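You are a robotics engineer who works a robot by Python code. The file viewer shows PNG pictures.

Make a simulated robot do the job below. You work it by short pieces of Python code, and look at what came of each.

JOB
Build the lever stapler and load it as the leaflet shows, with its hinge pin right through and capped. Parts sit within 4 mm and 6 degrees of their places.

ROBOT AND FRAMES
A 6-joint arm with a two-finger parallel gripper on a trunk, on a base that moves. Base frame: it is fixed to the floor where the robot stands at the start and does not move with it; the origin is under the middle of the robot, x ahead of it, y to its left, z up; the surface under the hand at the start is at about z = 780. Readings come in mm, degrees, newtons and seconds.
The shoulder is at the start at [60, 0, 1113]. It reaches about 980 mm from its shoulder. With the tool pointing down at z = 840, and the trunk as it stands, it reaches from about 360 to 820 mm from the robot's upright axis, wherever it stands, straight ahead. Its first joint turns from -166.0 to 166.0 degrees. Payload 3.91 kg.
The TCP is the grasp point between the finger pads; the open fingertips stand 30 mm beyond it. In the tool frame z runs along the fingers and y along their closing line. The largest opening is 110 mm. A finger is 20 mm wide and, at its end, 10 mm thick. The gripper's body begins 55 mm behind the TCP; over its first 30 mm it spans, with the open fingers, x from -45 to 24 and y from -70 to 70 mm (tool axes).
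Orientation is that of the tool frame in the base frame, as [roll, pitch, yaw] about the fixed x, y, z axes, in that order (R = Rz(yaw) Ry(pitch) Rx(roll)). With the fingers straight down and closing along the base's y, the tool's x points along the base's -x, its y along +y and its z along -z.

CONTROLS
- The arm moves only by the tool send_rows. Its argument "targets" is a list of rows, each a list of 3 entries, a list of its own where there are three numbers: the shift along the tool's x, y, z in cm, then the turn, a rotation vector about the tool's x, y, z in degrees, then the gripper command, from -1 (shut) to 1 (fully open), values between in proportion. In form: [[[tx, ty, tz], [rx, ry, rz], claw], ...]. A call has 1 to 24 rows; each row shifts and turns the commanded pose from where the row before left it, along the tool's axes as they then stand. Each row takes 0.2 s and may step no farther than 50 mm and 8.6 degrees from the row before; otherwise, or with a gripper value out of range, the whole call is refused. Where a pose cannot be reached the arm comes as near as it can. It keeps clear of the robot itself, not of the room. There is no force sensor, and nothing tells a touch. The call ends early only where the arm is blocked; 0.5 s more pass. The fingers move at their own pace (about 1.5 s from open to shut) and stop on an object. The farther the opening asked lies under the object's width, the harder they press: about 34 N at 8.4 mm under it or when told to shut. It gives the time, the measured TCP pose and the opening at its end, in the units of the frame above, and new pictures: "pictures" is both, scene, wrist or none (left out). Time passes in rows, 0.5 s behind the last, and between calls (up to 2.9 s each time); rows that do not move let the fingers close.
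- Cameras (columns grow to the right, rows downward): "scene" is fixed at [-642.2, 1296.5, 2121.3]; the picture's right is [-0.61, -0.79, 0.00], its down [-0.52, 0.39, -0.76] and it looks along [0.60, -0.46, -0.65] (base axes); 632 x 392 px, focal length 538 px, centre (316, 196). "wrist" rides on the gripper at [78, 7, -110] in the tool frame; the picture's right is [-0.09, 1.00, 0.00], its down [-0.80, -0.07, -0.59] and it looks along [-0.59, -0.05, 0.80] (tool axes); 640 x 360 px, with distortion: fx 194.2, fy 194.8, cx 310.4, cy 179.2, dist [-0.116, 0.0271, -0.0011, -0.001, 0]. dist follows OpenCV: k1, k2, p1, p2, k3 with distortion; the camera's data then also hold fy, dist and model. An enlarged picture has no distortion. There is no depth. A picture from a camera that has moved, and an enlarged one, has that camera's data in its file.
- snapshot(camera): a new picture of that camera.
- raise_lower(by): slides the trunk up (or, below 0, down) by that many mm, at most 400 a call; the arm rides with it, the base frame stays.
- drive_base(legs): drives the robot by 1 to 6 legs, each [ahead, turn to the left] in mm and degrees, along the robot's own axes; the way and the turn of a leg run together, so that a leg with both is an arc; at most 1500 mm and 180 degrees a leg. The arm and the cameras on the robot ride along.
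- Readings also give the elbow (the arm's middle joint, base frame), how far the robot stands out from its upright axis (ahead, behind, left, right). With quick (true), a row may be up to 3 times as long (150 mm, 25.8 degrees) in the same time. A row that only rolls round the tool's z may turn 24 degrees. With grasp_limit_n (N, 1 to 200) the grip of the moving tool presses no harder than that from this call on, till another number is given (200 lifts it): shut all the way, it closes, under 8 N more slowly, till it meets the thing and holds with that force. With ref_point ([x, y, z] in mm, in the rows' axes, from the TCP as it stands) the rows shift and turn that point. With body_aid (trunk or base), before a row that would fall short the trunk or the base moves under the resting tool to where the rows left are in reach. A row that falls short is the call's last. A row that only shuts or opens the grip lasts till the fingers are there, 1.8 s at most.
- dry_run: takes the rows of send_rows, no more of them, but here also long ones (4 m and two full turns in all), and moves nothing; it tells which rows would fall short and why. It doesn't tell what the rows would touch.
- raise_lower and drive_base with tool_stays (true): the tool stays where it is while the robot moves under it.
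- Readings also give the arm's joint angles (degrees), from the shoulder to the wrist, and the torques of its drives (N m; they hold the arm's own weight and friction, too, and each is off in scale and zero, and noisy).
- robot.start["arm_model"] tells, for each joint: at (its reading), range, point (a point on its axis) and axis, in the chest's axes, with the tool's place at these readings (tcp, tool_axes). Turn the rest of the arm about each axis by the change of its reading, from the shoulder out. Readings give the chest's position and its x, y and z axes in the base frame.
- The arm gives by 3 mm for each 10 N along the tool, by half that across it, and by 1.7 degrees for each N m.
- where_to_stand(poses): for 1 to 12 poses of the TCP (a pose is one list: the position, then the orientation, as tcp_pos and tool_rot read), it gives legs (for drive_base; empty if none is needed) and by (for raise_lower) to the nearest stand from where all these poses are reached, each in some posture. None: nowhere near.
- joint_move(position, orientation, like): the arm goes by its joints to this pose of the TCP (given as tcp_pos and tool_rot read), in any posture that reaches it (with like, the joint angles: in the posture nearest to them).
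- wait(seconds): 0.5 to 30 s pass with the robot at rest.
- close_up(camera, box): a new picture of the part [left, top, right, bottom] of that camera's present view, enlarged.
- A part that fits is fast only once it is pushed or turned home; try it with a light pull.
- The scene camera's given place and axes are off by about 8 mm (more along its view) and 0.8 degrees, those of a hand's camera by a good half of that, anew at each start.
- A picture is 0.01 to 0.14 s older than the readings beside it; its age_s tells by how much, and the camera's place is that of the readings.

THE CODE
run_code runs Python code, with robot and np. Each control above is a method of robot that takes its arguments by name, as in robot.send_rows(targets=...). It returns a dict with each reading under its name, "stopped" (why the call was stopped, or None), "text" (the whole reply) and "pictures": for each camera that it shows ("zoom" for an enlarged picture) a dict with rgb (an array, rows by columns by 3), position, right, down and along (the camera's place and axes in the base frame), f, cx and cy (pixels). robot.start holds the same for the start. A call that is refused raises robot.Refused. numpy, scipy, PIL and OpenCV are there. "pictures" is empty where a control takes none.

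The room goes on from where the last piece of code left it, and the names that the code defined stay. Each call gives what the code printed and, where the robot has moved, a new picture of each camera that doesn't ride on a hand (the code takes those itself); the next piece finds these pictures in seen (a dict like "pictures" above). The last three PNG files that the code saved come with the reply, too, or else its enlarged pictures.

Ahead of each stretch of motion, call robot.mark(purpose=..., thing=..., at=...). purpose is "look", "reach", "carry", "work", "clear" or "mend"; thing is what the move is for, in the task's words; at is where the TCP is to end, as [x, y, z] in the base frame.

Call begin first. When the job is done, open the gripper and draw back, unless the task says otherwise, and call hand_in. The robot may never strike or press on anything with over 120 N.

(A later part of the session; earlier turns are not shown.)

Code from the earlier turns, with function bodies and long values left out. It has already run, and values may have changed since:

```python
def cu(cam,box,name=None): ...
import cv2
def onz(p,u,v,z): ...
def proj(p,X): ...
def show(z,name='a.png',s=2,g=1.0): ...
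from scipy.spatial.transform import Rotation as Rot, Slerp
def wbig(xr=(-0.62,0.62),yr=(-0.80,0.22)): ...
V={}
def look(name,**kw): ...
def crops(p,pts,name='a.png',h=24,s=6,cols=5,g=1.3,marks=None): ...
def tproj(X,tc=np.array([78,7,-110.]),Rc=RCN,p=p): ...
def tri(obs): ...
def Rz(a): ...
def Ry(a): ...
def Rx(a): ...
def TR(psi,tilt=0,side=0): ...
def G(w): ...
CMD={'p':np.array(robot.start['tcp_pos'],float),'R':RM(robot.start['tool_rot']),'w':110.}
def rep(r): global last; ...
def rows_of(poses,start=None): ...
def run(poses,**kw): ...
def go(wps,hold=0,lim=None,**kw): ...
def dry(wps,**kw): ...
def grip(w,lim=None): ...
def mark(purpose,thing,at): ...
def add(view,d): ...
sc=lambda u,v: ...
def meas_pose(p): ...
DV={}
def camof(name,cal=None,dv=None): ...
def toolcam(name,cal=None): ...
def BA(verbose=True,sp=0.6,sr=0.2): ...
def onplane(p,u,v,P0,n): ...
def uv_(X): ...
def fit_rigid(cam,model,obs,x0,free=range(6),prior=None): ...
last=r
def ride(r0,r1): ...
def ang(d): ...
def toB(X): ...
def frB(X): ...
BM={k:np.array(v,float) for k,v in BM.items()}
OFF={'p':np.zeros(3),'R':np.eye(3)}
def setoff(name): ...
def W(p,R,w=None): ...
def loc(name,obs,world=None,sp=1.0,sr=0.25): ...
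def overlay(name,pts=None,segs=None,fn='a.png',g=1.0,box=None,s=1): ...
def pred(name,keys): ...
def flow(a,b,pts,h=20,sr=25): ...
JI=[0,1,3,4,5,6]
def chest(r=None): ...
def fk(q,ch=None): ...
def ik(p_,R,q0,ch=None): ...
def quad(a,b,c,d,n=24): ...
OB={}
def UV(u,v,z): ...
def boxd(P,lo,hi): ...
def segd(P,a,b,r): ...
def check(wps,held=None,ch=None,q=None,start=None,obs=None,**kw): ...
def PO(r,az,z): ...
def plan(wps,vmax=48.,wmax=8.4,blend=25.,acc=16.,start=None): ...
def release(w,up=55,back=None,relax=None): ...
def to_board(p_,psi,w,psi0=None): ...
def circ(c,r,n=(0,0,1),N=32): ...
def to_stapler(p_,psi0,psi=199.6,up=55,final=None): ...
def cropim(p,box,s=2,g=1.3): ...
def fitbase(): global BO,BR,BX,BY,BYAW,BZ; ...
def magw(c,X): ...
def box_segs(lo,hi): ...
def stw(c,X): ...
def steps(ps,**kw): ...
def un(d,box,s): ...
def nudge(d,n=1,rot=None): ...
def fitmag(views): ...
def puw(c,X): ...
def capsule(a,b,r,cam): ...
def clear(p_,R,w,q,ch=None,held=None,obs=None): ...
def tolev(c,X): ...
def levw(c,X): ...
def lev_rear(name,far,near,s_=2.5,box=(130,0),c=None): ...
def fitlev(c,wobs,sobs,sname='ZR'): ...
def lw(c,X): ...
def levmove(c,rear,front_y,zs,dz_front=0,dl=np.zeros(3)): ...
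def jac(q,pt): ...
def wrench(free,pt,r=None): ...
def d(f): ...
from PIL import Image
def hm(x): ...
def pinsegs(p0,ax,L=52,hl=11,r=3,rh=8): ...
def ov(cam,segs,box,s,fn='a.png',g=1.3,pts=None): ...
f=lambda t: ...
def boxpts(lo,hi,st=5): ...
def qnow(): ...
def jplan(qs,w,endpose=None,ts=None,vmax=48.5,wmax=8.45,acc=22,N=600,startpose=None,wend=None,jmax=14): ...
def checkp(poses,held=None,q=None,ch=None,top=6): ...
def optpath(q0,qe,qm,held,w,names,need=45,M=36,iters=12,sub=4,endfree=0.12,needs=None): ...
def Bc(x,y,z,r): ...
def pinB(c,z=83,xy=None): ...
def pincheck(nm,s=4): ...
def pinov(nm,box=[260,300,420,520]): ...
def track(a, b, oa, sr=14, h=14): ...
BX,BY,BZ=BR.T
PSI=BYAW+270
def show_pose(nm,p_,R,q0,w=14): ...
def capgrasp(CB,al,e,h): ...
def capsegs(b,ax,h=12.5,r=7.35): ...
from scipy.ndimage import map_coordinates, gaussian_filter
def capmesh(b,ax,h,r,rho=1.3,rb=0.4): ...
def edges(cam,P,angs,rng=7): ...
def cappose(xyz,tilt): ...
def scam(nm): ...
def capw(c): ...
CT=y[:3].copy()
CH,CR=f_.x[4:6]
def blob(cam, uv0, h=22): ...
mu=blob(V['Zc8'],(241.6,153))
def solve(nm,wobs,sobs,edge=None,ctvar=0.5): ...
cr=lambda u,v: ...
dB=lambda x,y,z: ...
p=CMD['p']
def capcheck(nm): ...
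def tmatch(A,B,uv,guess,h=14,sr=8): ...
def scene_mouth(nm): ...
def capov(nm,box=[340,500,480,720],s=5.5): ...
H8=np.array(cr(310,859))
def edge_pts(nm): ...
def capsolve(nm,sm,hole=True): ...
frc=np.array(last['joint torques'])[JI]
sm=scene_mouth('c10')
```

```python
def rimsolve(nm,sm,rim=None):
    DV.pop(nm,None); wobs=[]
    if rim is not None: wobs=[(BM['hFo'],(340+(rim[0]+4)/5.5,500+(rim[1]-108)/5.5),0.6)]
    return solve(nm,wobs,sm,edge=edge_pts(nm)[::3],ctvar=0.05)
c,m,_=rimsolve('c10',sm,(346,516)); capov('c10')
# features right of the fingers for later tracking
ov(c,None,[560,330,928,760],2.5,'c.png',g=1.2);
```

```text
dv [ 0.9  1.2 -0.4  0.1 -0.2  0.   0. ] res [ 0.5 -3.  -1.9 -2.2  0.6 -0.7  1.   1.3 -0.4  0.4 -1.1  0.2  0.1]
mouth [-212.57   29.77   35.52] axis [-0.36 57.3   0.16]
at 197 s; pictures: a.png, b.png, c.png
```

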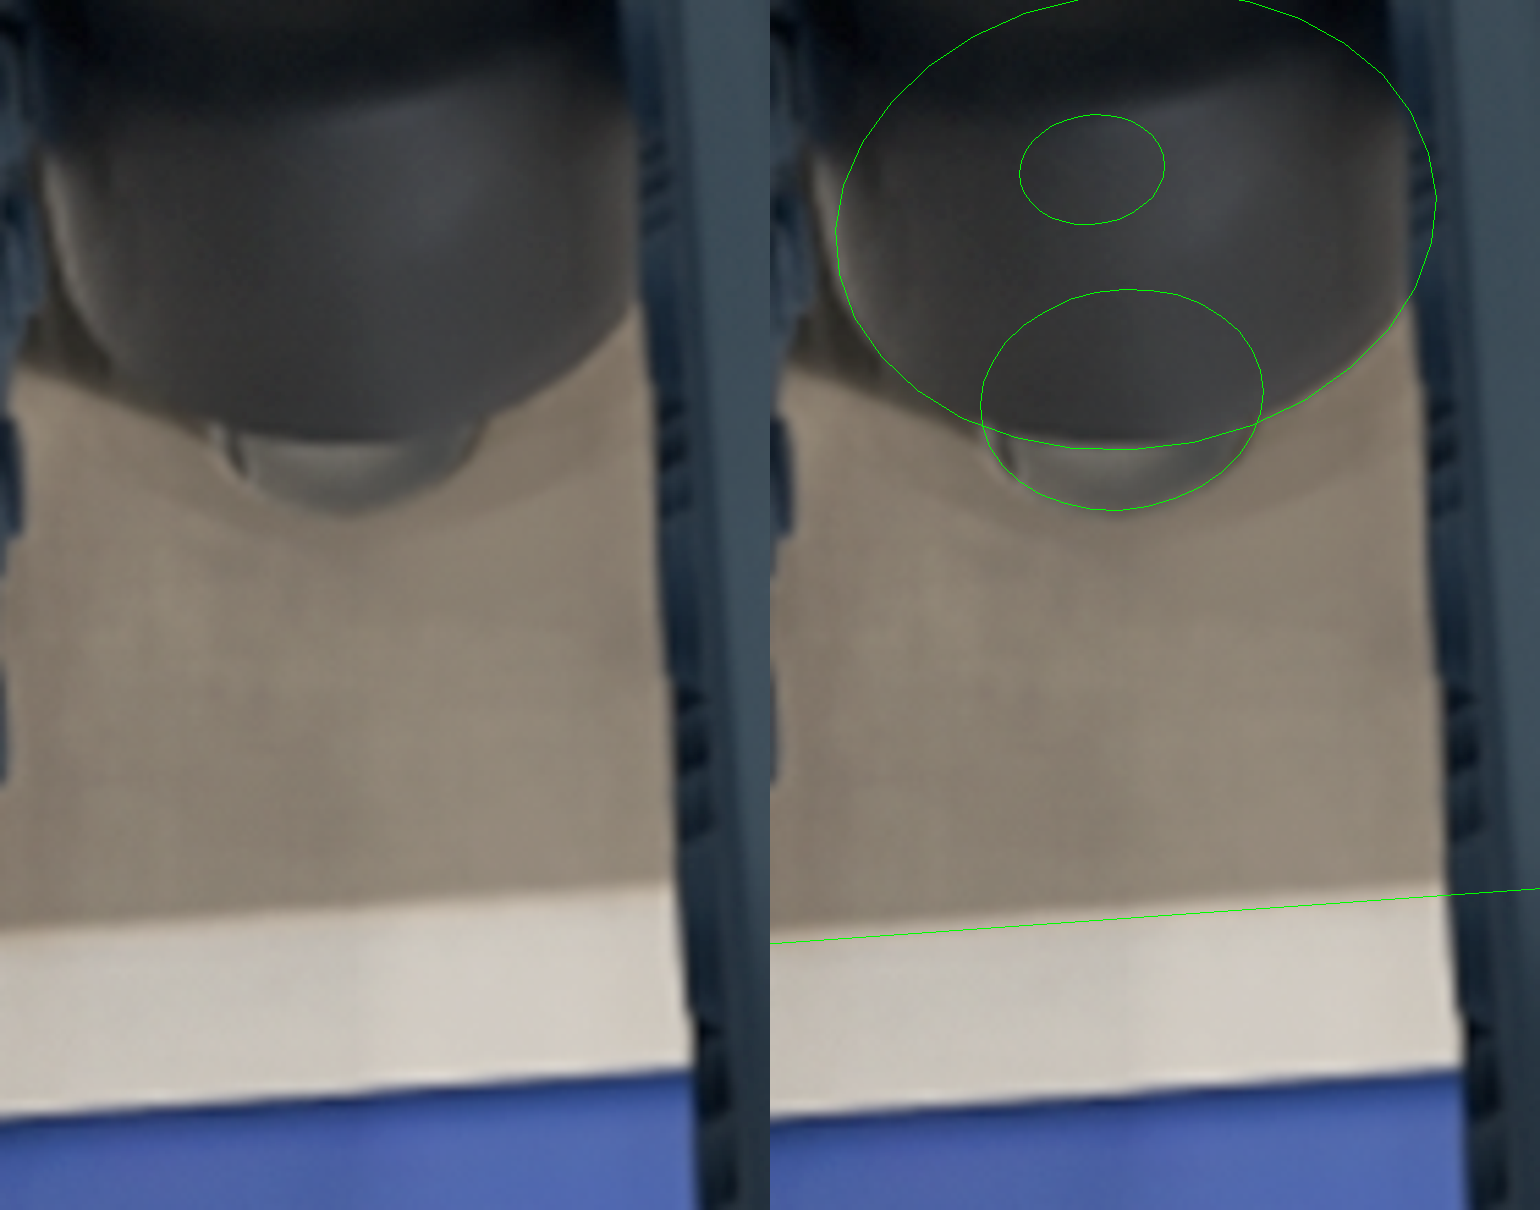

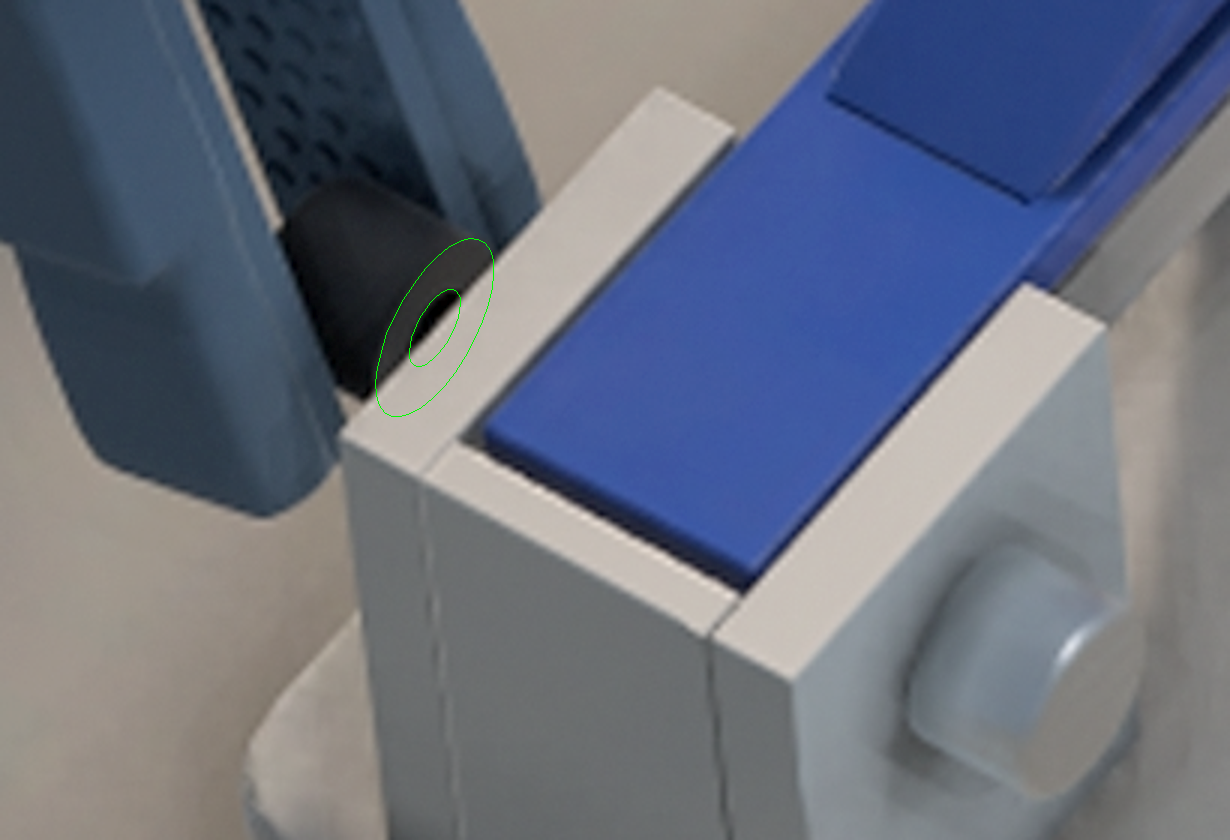

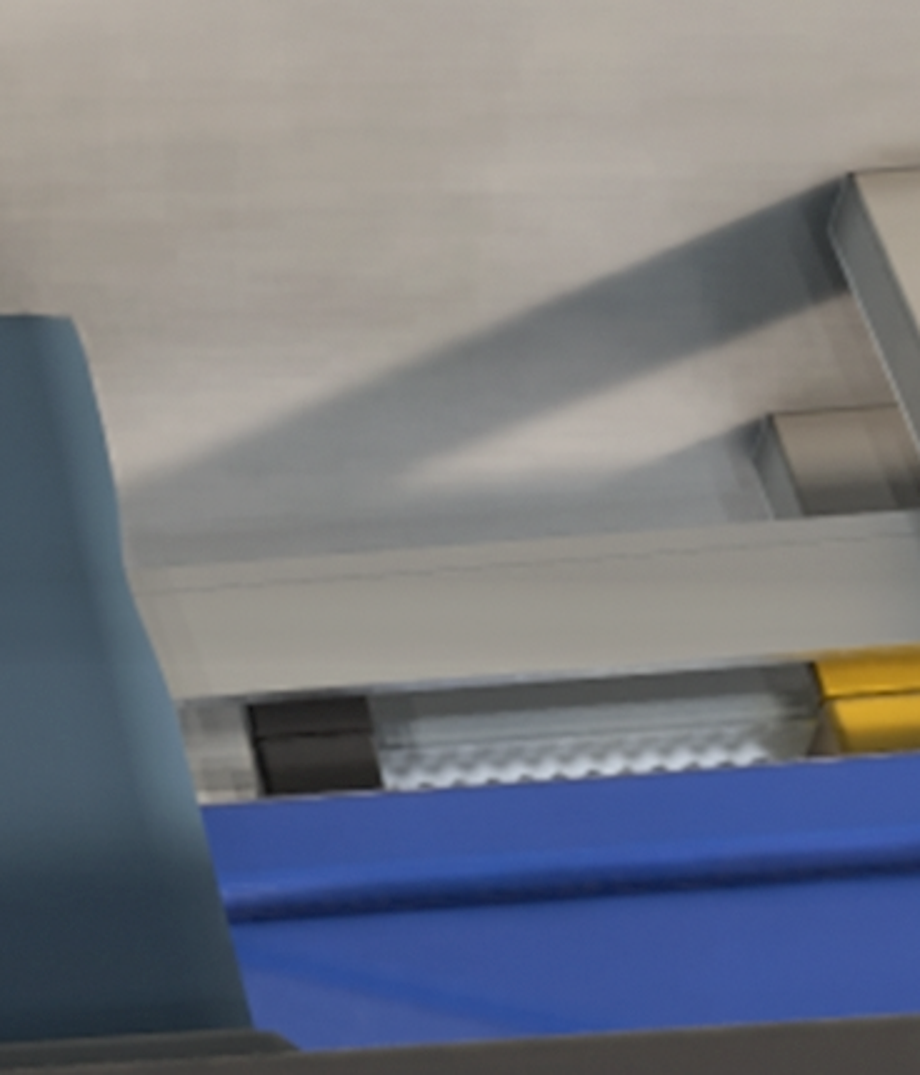

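```python
c10=camof('c10')
FE=[]
for (u,v),pl in [((257,738),('y',6.5)),((376,734),('y',6.5)),((823,699),('y',6.5)),((850,176),('z',0)),((772,415),('z',0))]:
    uv=np.array([560+u/2.5,330+v/2.5])
    X=onplane(c10,*uv,frB([0,pl[1],0]),BY) if pl[0]=='y' else onz(c10,*uv,797.8)
    FE.append((toB(X),uv)); print(toB(X))
E10=edge_pts('c10'); 
def edge_off(c,pts):
    a,b=proj(c,[frB(BM['hFB']),frB(BM['hFF'])]); n=np.array([a[1]-b[1],b[0]-a[0]]); n/=np.linalg.norm(n); return np.array([(np.array(p_)-a)@n for p_ in pts])
EO=edge_off(c10,E10); SO=proj(scam('Zc10'),c10['T']+c10['R']@CT)[0]-sm; print(EO,SO)
def capmeas(nm):
    c=capcheck(nm); sm=scene_mouth(nm); DV.pop(nm,None); c=camof(nm); wobs=[]
    for X,uv in FE:
        q_,mx=tmatch(V['c10']['rgb'],V[nm]['rgb'],uv,proj(c,frB(X))[0],h=9,sr=16)
        if mx>0.85: wobs.append((X,q_,0.6))
    print(len(wobs),'features')
    e=[np.array(p_)-[0,EO[i]] for i,p_ in enumerate(edge_pts(nm))][::3]
    c,m,_=solve(nm,wobs,sm+SO,edge=e,ctvar=0.02); capov(nm); return c,m
r=nudge(dB(-0.95,0.1,-1.0))
c,m=capmeas('c11')
```

```text
[-176.2    6.5   36.1]
[-169.3    6.5   36.5]
[-143.1    6.5   36.3]
[-132.8   13.6   -0. ]
[-132.7   -9.2   -0. ]
[-1.5 -1.8 -1.7 -1.7] [ 0.2 -0.3]
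t 197.2 tcp [310.8, 833.2, 849.1] d [-1.4 -1.4 -0.2] rot [179.8, 15.1, 19.6] drot [0.2 0.1 0.1] w 13.8 stop None
   q [8.1, 66.1, 0.0, 74.7, 14.1, 50.6, -142.4] tq [-0.12, -24.81, -0.9, -6.44, 0.14, 0.19, -0.19] chest [96.1, 200.0, 1182.2]
mouth(meas) [-213.8   28.8   33.4]
[[52.52, 26.27, 0.99], [53.39, 26.77, 0.99], [52.64, 26.4, 0.93], [52.27, 26.52, 1.0]]
head shift (array([509. , 275.9]), 0.981903612613678) block (array([414., 287.]), 0.9995851516723633)
5 features
dv [ 0.   0.2  0.6  0.  -0.1  0.1  0. ] res [-0.2 -0.3  0.2 -0.  -0.2  0.5  0.2 -0.1 -0.  -0.4 -0.2 -0.1  0.1 -0.1  0.   0.3  0.7  0.1 -0.7  0.3  0. ]
mouth [-213.96   28.99   33.97] axis [-0.36 57.3   0.06]
at 197 s; pictures: scene, a.png, b.png
```

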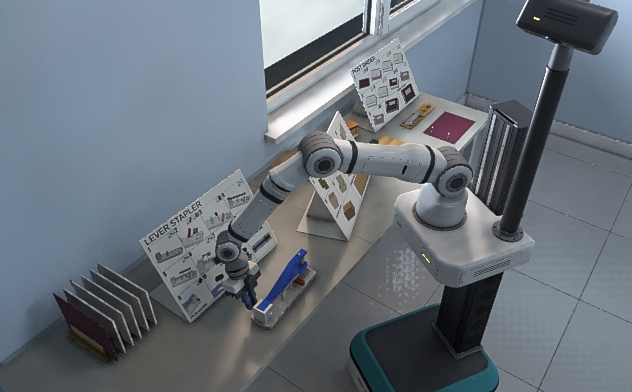

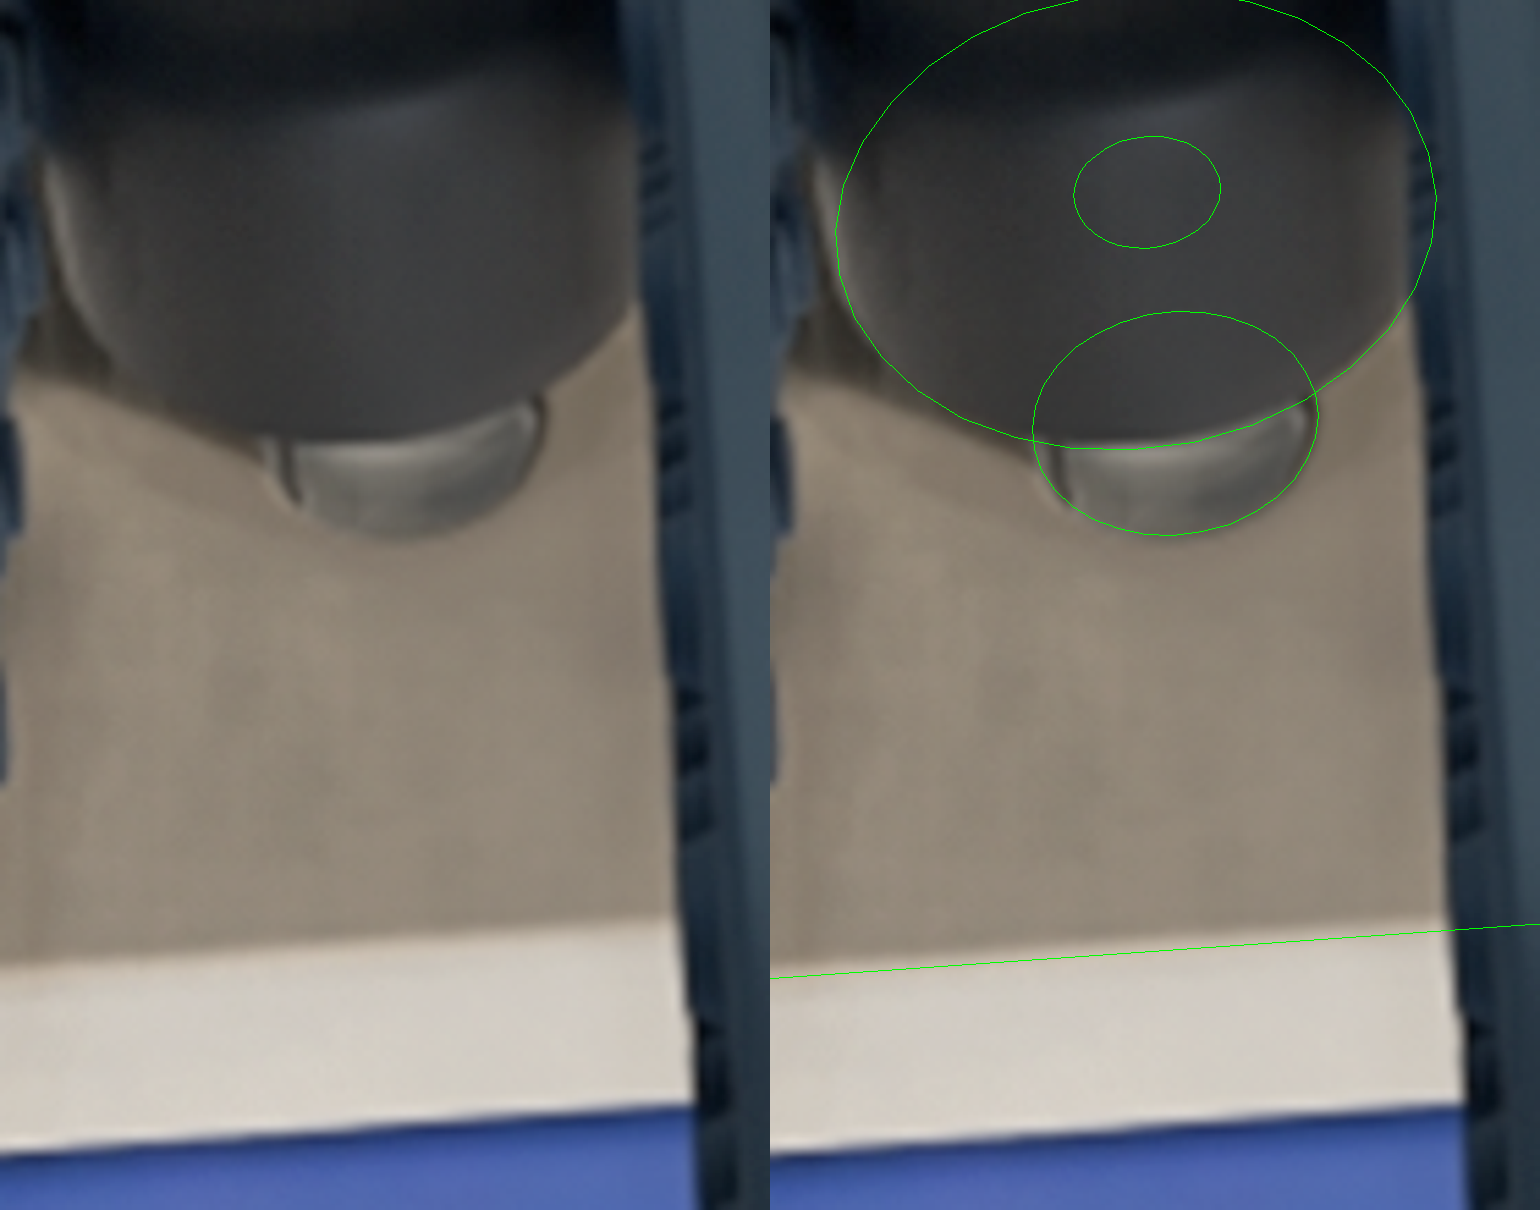

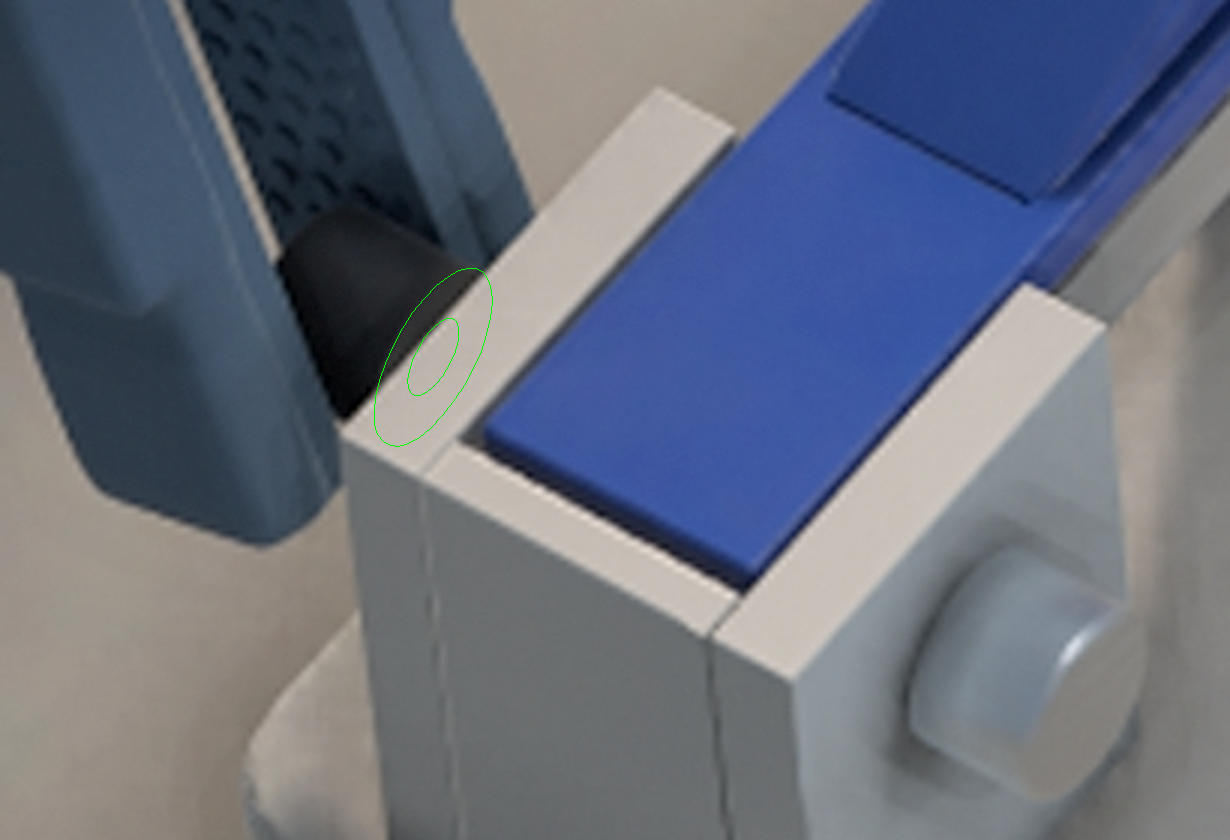

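```python
r=nudge(dB(0.2,-2.1,0.25))
c,m=capmeas('c12'); wrench(frc,frB(m))
```

```text
t 197.8 tcp [308.7, 833.3, 849.0] d [-1.6 -0.4 -0.5] rot [179.8, 15.0, 19.6] drot [ 0.2 -0.   0.1] w 13.8 stop None
   q [8.0, 66.0, 0.0, 74.8, 14.1, 50.5, -142.3] tq [0.62, -24.96, -0.79, -5.77, 0.0, 0.28, -0.13] chest [96.0, 200.0, 1182.2]
mouth(meas) [-214.2   27.    33.4]
[[54.43, 29.13, 0.99], [55.31, 29.51, 0.99], [54.31, 28.88, 0.92], [54.31, 29.63, 1.0]]
head shift (array([509.9, 275.4]), 0.9909045696258545) block (array([414., 287.]), 0.9995431900024414)
5 features
dv [ 0.9  0.6  0.7 -0.  -0.1  0.1 -0. ] res [ 0.1 -0.3  0.1  0.1 -0.4  0.2  0.3  0.1  0.2 -0.3 -0.5  0.3  0.2 -0.   1.   0.7  0.8 -0.2 -0.6  0.4 -0. ]
mouth [-214.48   28.04   34.11] axis [-0.34 57.3   0.06]
force by arm (base-local) [-0.57  0.62  0.02] moment [ 0.01 -0.43  0.05]
at 198 s; pictures: scene, a.png, b.png
```

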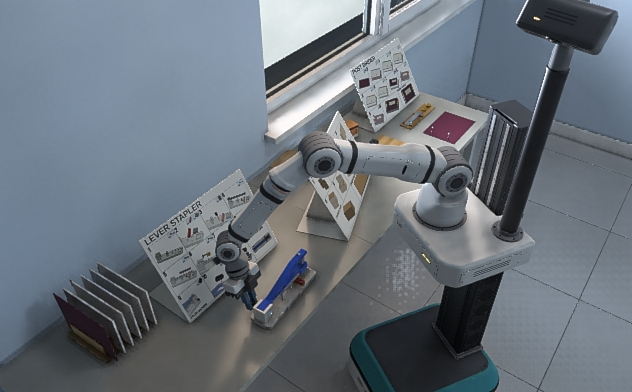

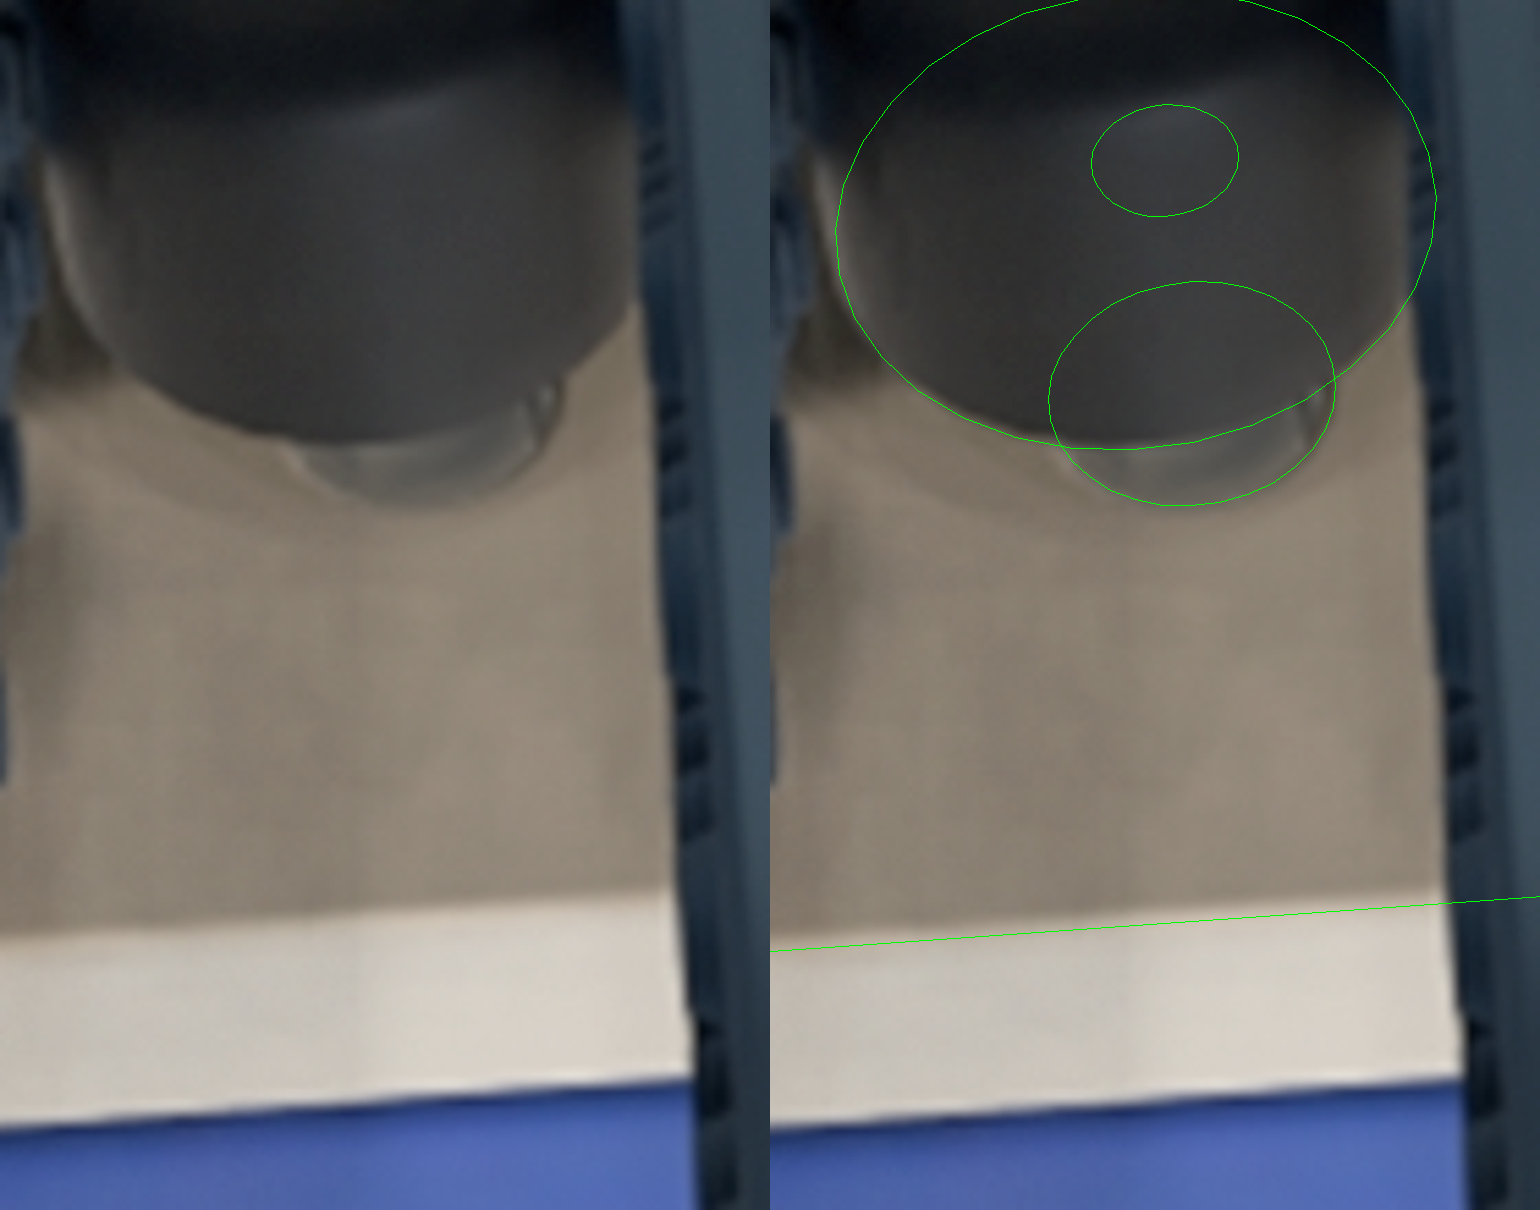

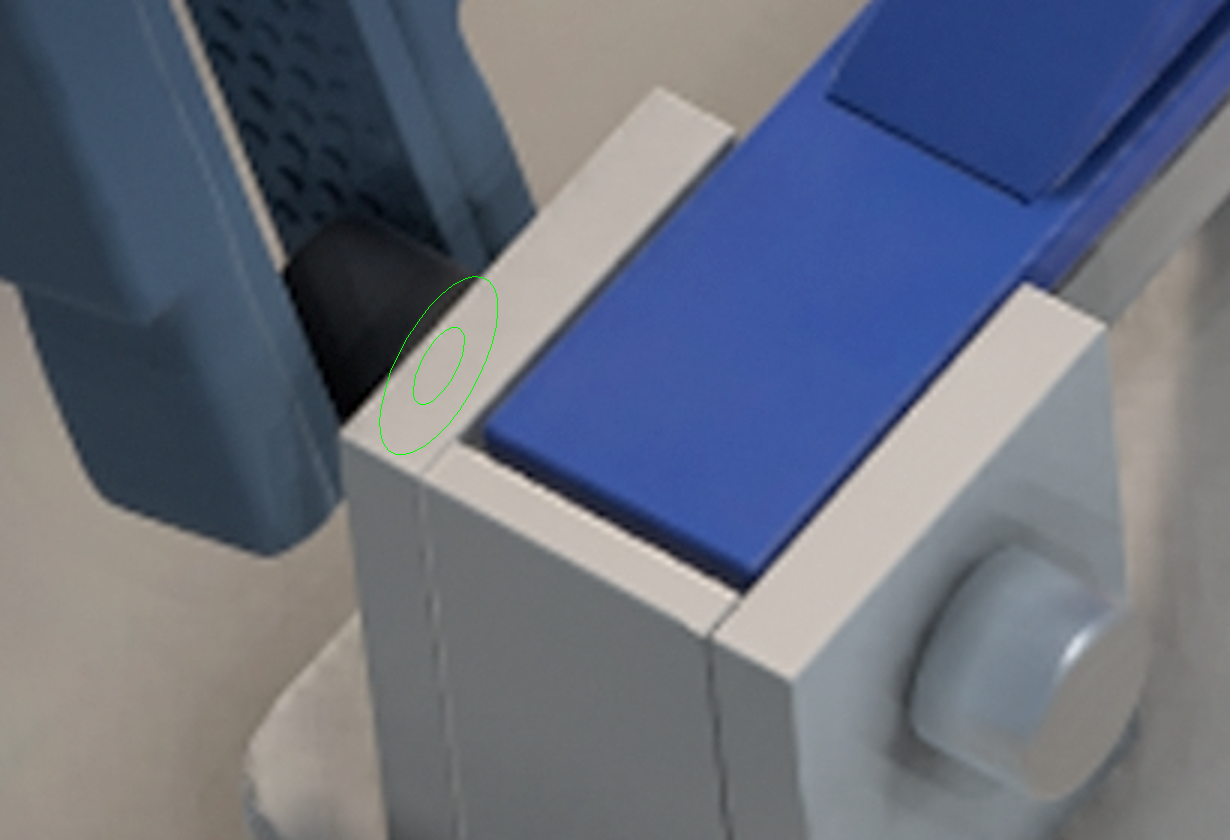

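```python
r=nudge(dB(0.75,-2.2,0.2))
c,m=capmeas('c13'); wrench(frc,frB(m))
```

```text
t 198.2 tcp [307.6, 831.5, 850.5] d [-0.9 -0.7  0.8] rot [179.8, 15.0, 19.6] drot [ 0.2 -0.   0.1] w 13.8 stop None
   q [7.9, 65.6, 0.0, 75.6, 14.3, 50.1, -142.4] tq [0.26, -24.27, -0.65, -5.32, 0.11, 0.23, -0.19] chest [96.0, 199.9, 1182.2]
mouth(meas) [-212.6   24.7   34.1]
[[62.78, 28.22, 0.99], [63.78, 28.47, 0.99], [63.03, 28.35, 0.91], [62.4, 28.6, 1.0]]
head shift (array([510.4, 275.9]), 0.9848216772079468) block (array([414., 287.]), 0.999572217464447)
5 features
dv [ 0.8  1.5  1.  -0.  -0.1  0.2  0. ] res [ 0.9  0.3  0.7 -0.2 -0.4  0.3  0.2  0.2 -0.2 -0.6 -0.2 -0.4  1.1 -1.1  0.9  1.7  1.1 -0.  -0.5  0.9  0. ]
mouth [-213.62   26.03   35.05] axis [-0.41 57.3   0.02]
force by arm (base-local) [-0.4  -0.29 -1.11] moment [ 0.05 -0.2   0.05]
at 198 s; pictures: scene, a.png, b.png
```

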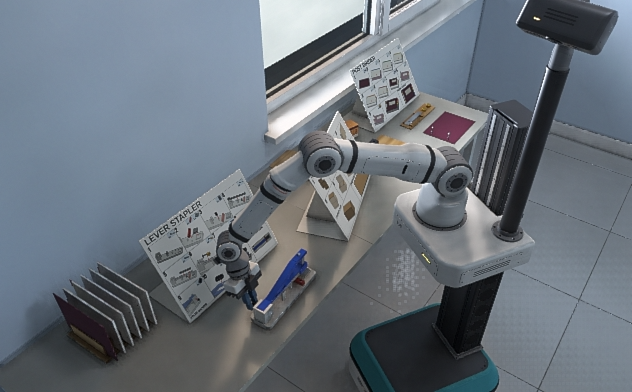

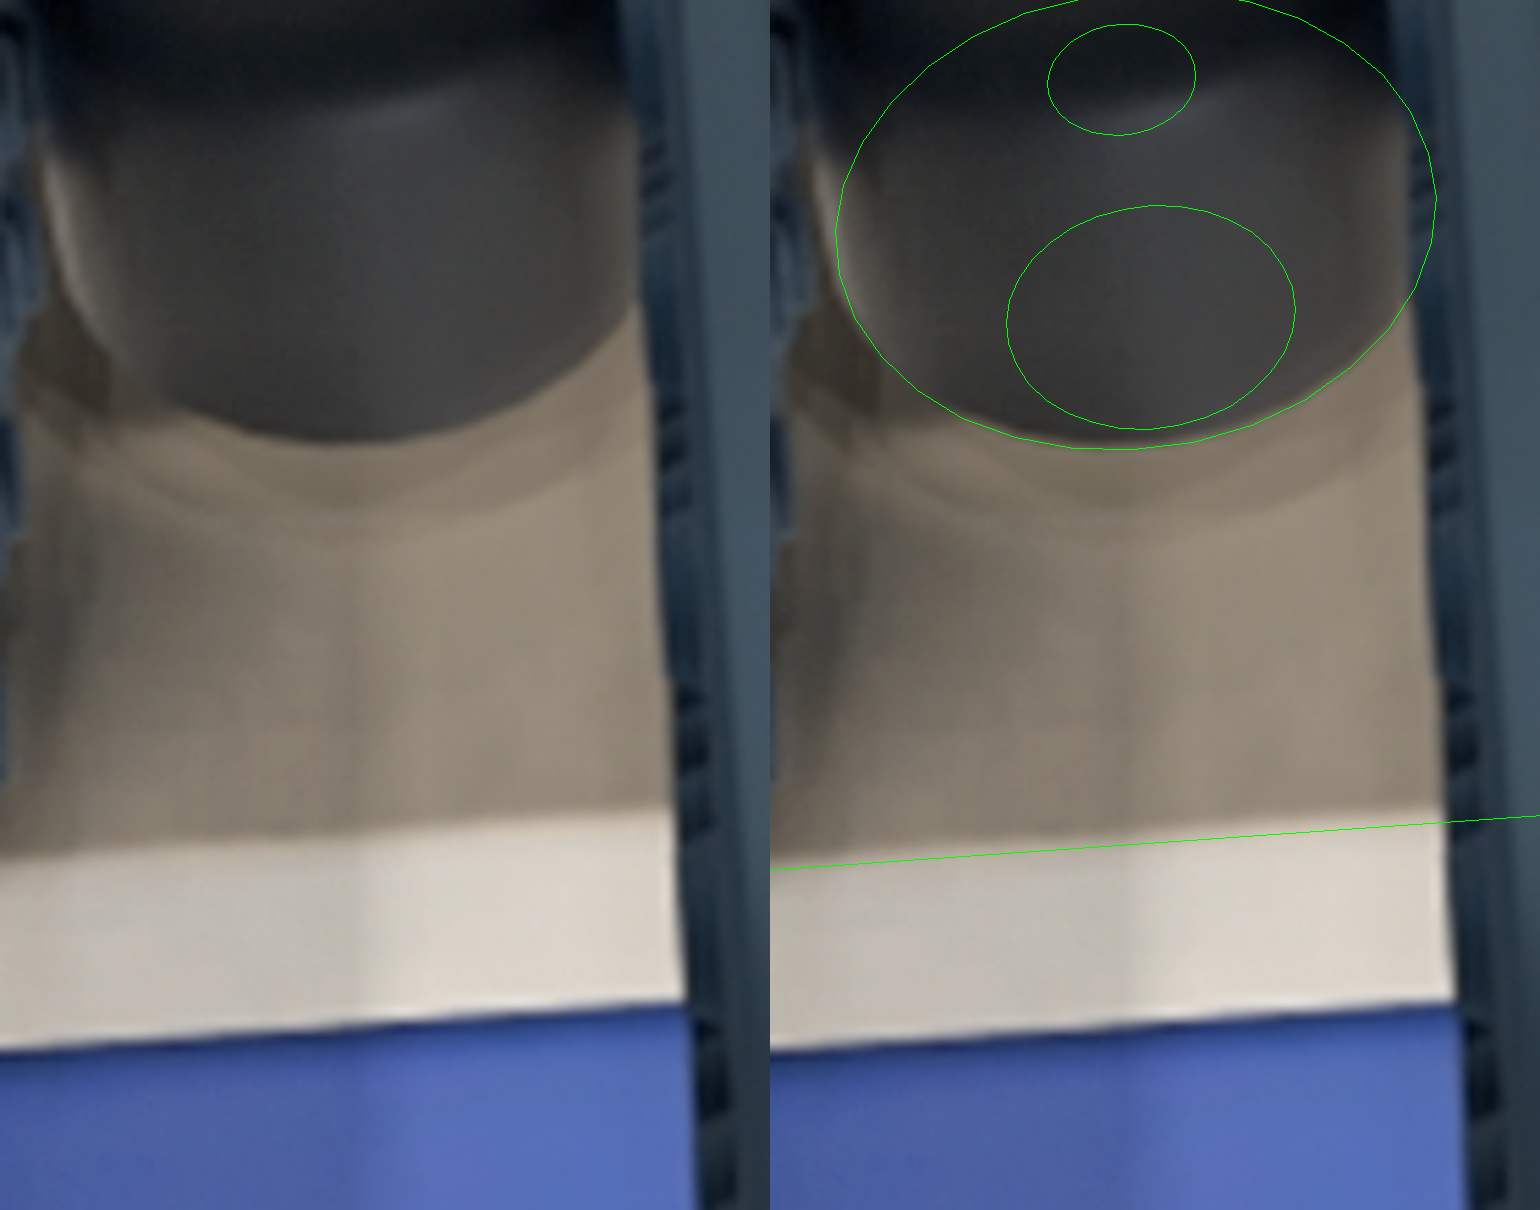

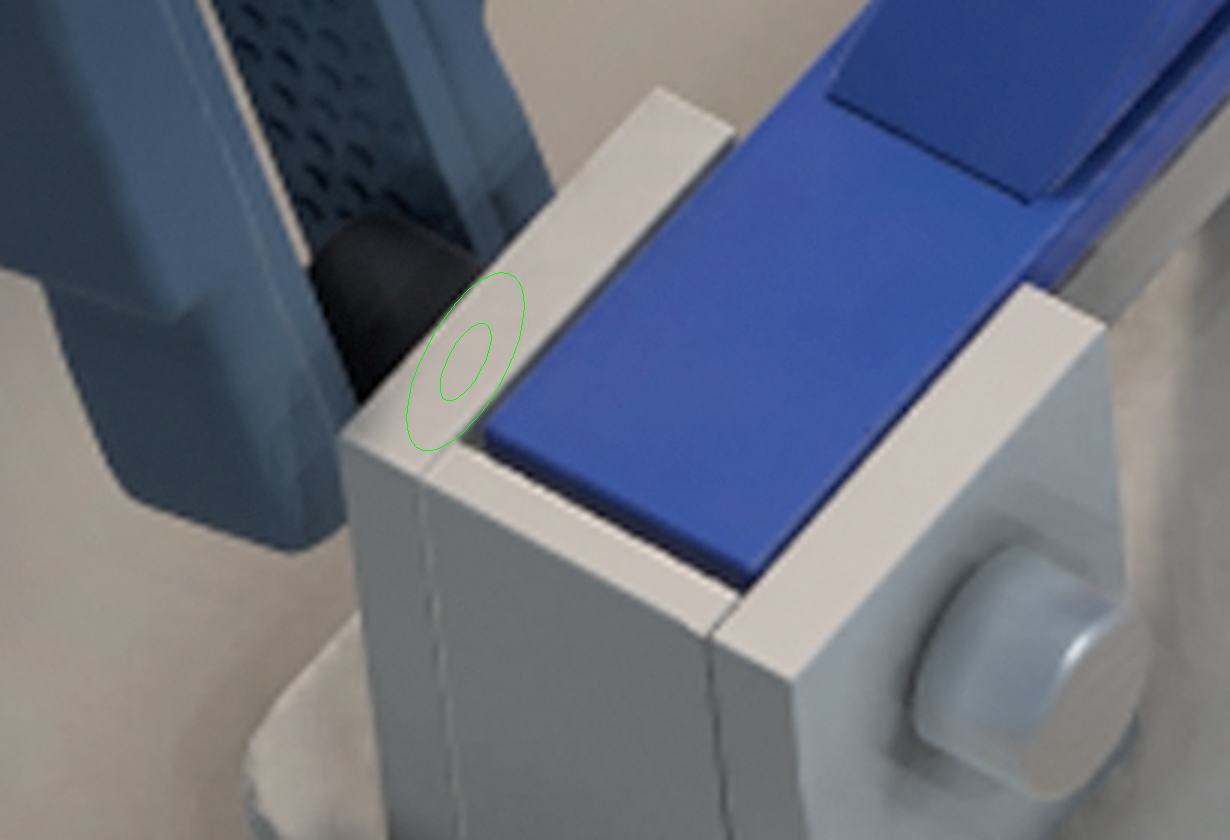

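```python
p=CMD['p']
r=run([(p+dB(0,-2,-0.35),CMD['R'],0),(p+dB(0,-4.0,-0.45),CMD['R'],0)])
c,m=capmeas('c14'); wrench(frc,frB(m))
```

```text
t 199.1 tcp [305.8, 828.8, 848.7] d [ 1.1 -2.1 -0.6] rot [179.8, 15.0, 19.6] drot [ 0.2 -0.   0.1] w 13.8 stop None
   q [7.7, 65.3, 0.0, 76.4, 14.5, 49.5, -142.4] tq [0.63, -23.88, -0.59, -5.07, -0.01, 0.45, -0.18] chest [96.1, 200.1, 1182.2]
mouth(meas) [-212.2   21.2   33.2]
[[80.49, 35.21, 0.99], [81.74, 35.46, 0.99], [80.49, 35.08, 0.72], [80.11, 35.58, 1.0]]
head shift (array([510.1, 279.2]), 0.9795193672180176) block (array([414., 287.]), 0.9995137453079224)
5 features
dv [ 0.5  0.6  0.9 -0.  -0.2  0.  -0. ] res [-0.   0.6  0.   0.1 -0.2  0.4 -0.2 -0.2  0.3 -0.8  2.1 -1.8 -0.1  0.2  0.5  0.7  1.  -0.1 -0.9  0.1 -0. ]
mouth [-212.63   21.93   34.04] axis [-0.17 57.3   0.05]
force by arm (base-local) [ 0.15  0.1  -1.23] moment [-0.11 -0.34  0.07]
at 199 s; pictures: scene, a.png, b.png
```

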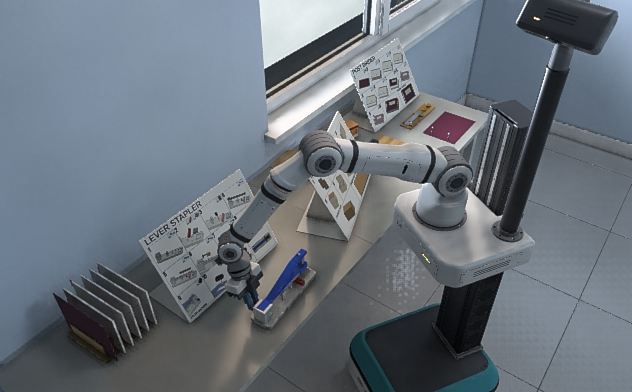

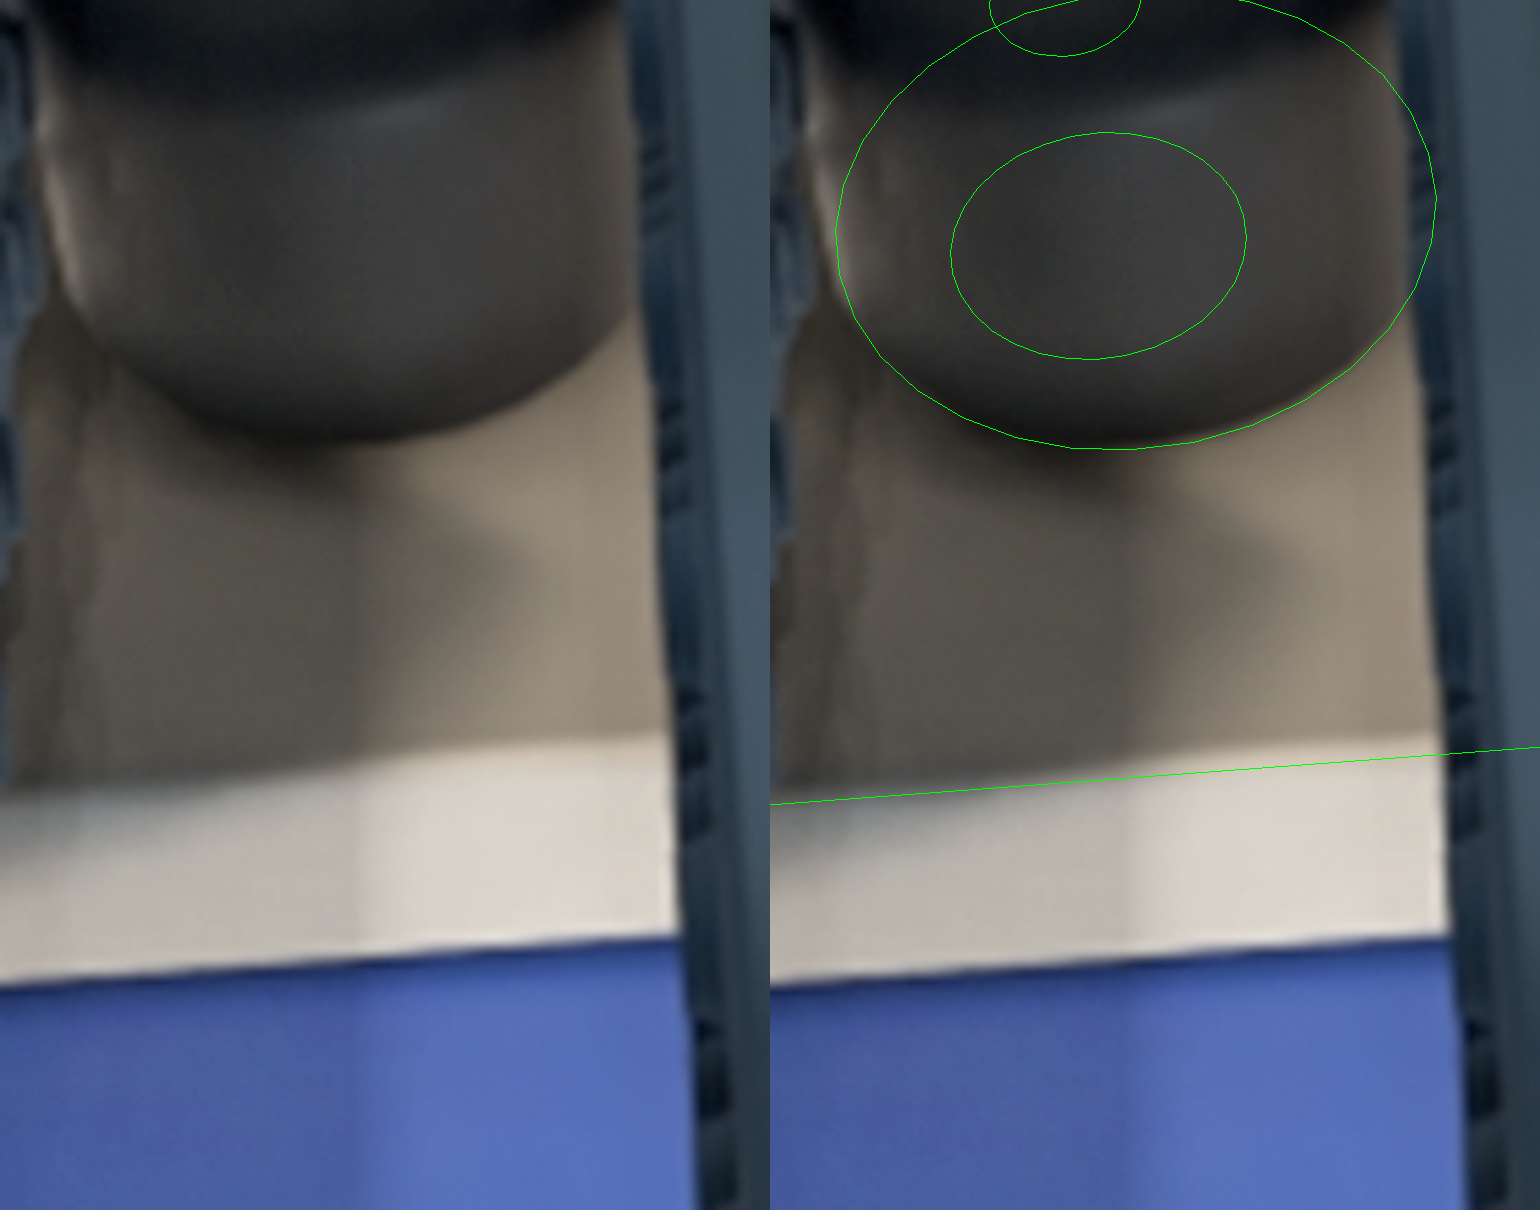

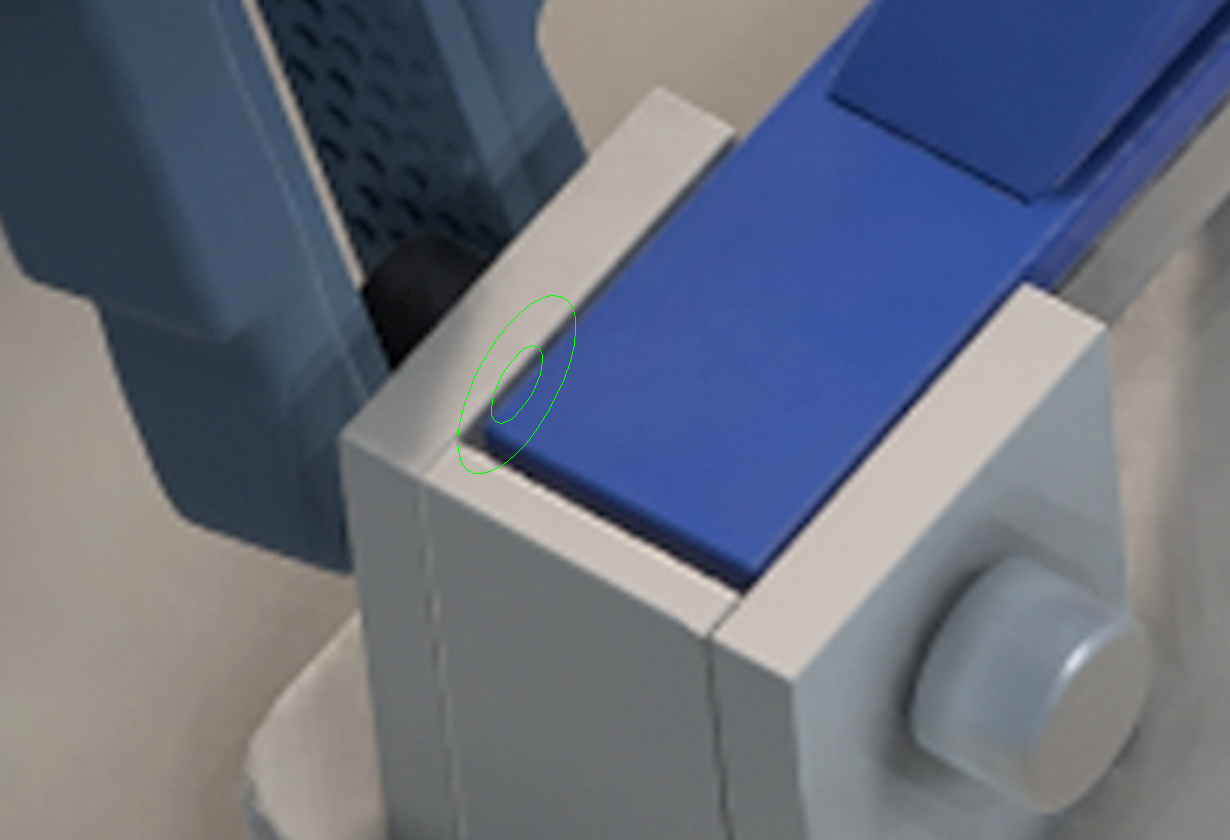

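```python
OFF['p']=c['T']-CMD['p']; print(OFF['p']); OFF['p']=np.array([-0.2,-0.8,0.8]); OFF['R']=Rot.from_rotvec([0.2,0.05,0.0],degrees=True).as_matrix()
st3=np.vstack([boxpts([-233.3,-21.3,0],[-194,21.3,50.5],3),boxpts([-194,-13,25],[8,13,52]),boxpts([-243,-38,-17],[32,38,0]),boxpts([-222,-34.5,26],[-206,-21,42],3),boxpts([-221,21,27],[-206,35,42],3),
   np.array([[x,y,min(98.5,50+(x+186)*48.5/137)] for x in np.arange(-186,9,3.) for y in (-11,-5,0,5,11)]),boxpts([-26,-5,98],[-16,5,106.5],3)])
OB['stap']=np.array([frB(x) for x in st3])
PS1=PSI-90
pinch=frB([-213.6,0.3,55.5])
p=CMD['p']+dB(-0.6,0,0); R=CMD['R']
first=[(p,R,0),(p,R,25)]
wps=[(p+dB(0,4,22),R,25),W(frB([-213.6,30,102]),TR(PSI-10,10),30),W(frB([-213.6,8,112]),TR(PSI-50,3),70),W(frB([-213.6,1,104]),TR(PSI-82,0),84),W(frB([-213.6,0.3,84]),TR(PS1,0),84)]
ps=plan(wps,acc=14,start=dict(p=p,R=R,w=25))
Q=checkp(ps,None)
for a in ps: print(toB(a[0]).round(),round(a[2]),end='; ')
print(robot.dry_run(targets=rows_of(first+ps))['text'])
show(V['Zc14'],'b.png',s=1)
```

```text
[ 0.9 -0.8  0.8]
14 rows [('stap-fing', 4, 0), ('table-fing', 50, 0), ('stap-body', 64, 0), ('leaf-cam', 70, 0), ('stap-cam', 91, 13), ('stap-wrist', 118, 0)] 
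 qend [  0.8  55.5  92.   -0.2  32.7 -34.9] maxdq [ 1.1  3.7  4.7  2.2  4.3 10.8] q5min 33.0 q3max 93.0
[-214.   43.   65.] 25; [-214.   40.   81.] 30; [-214.   32.   98.] 30; [-214.   26.  103.] 70; [-214.   22.  105.] 70; [-214.   17.  107.] 70; [-214.   13.  109.] 70; [-214.    9.  111.] 84; [-214.    7.  109.] 84; [-214.    5.  107.] 84; [-214.    3.  105.] 84; [-214.    2.   99.] 84; [-214.    1.   89.] 84; [-214.    1.   83.] 84; every row is in reach
at 199 s; pictures: scene, b.png
```

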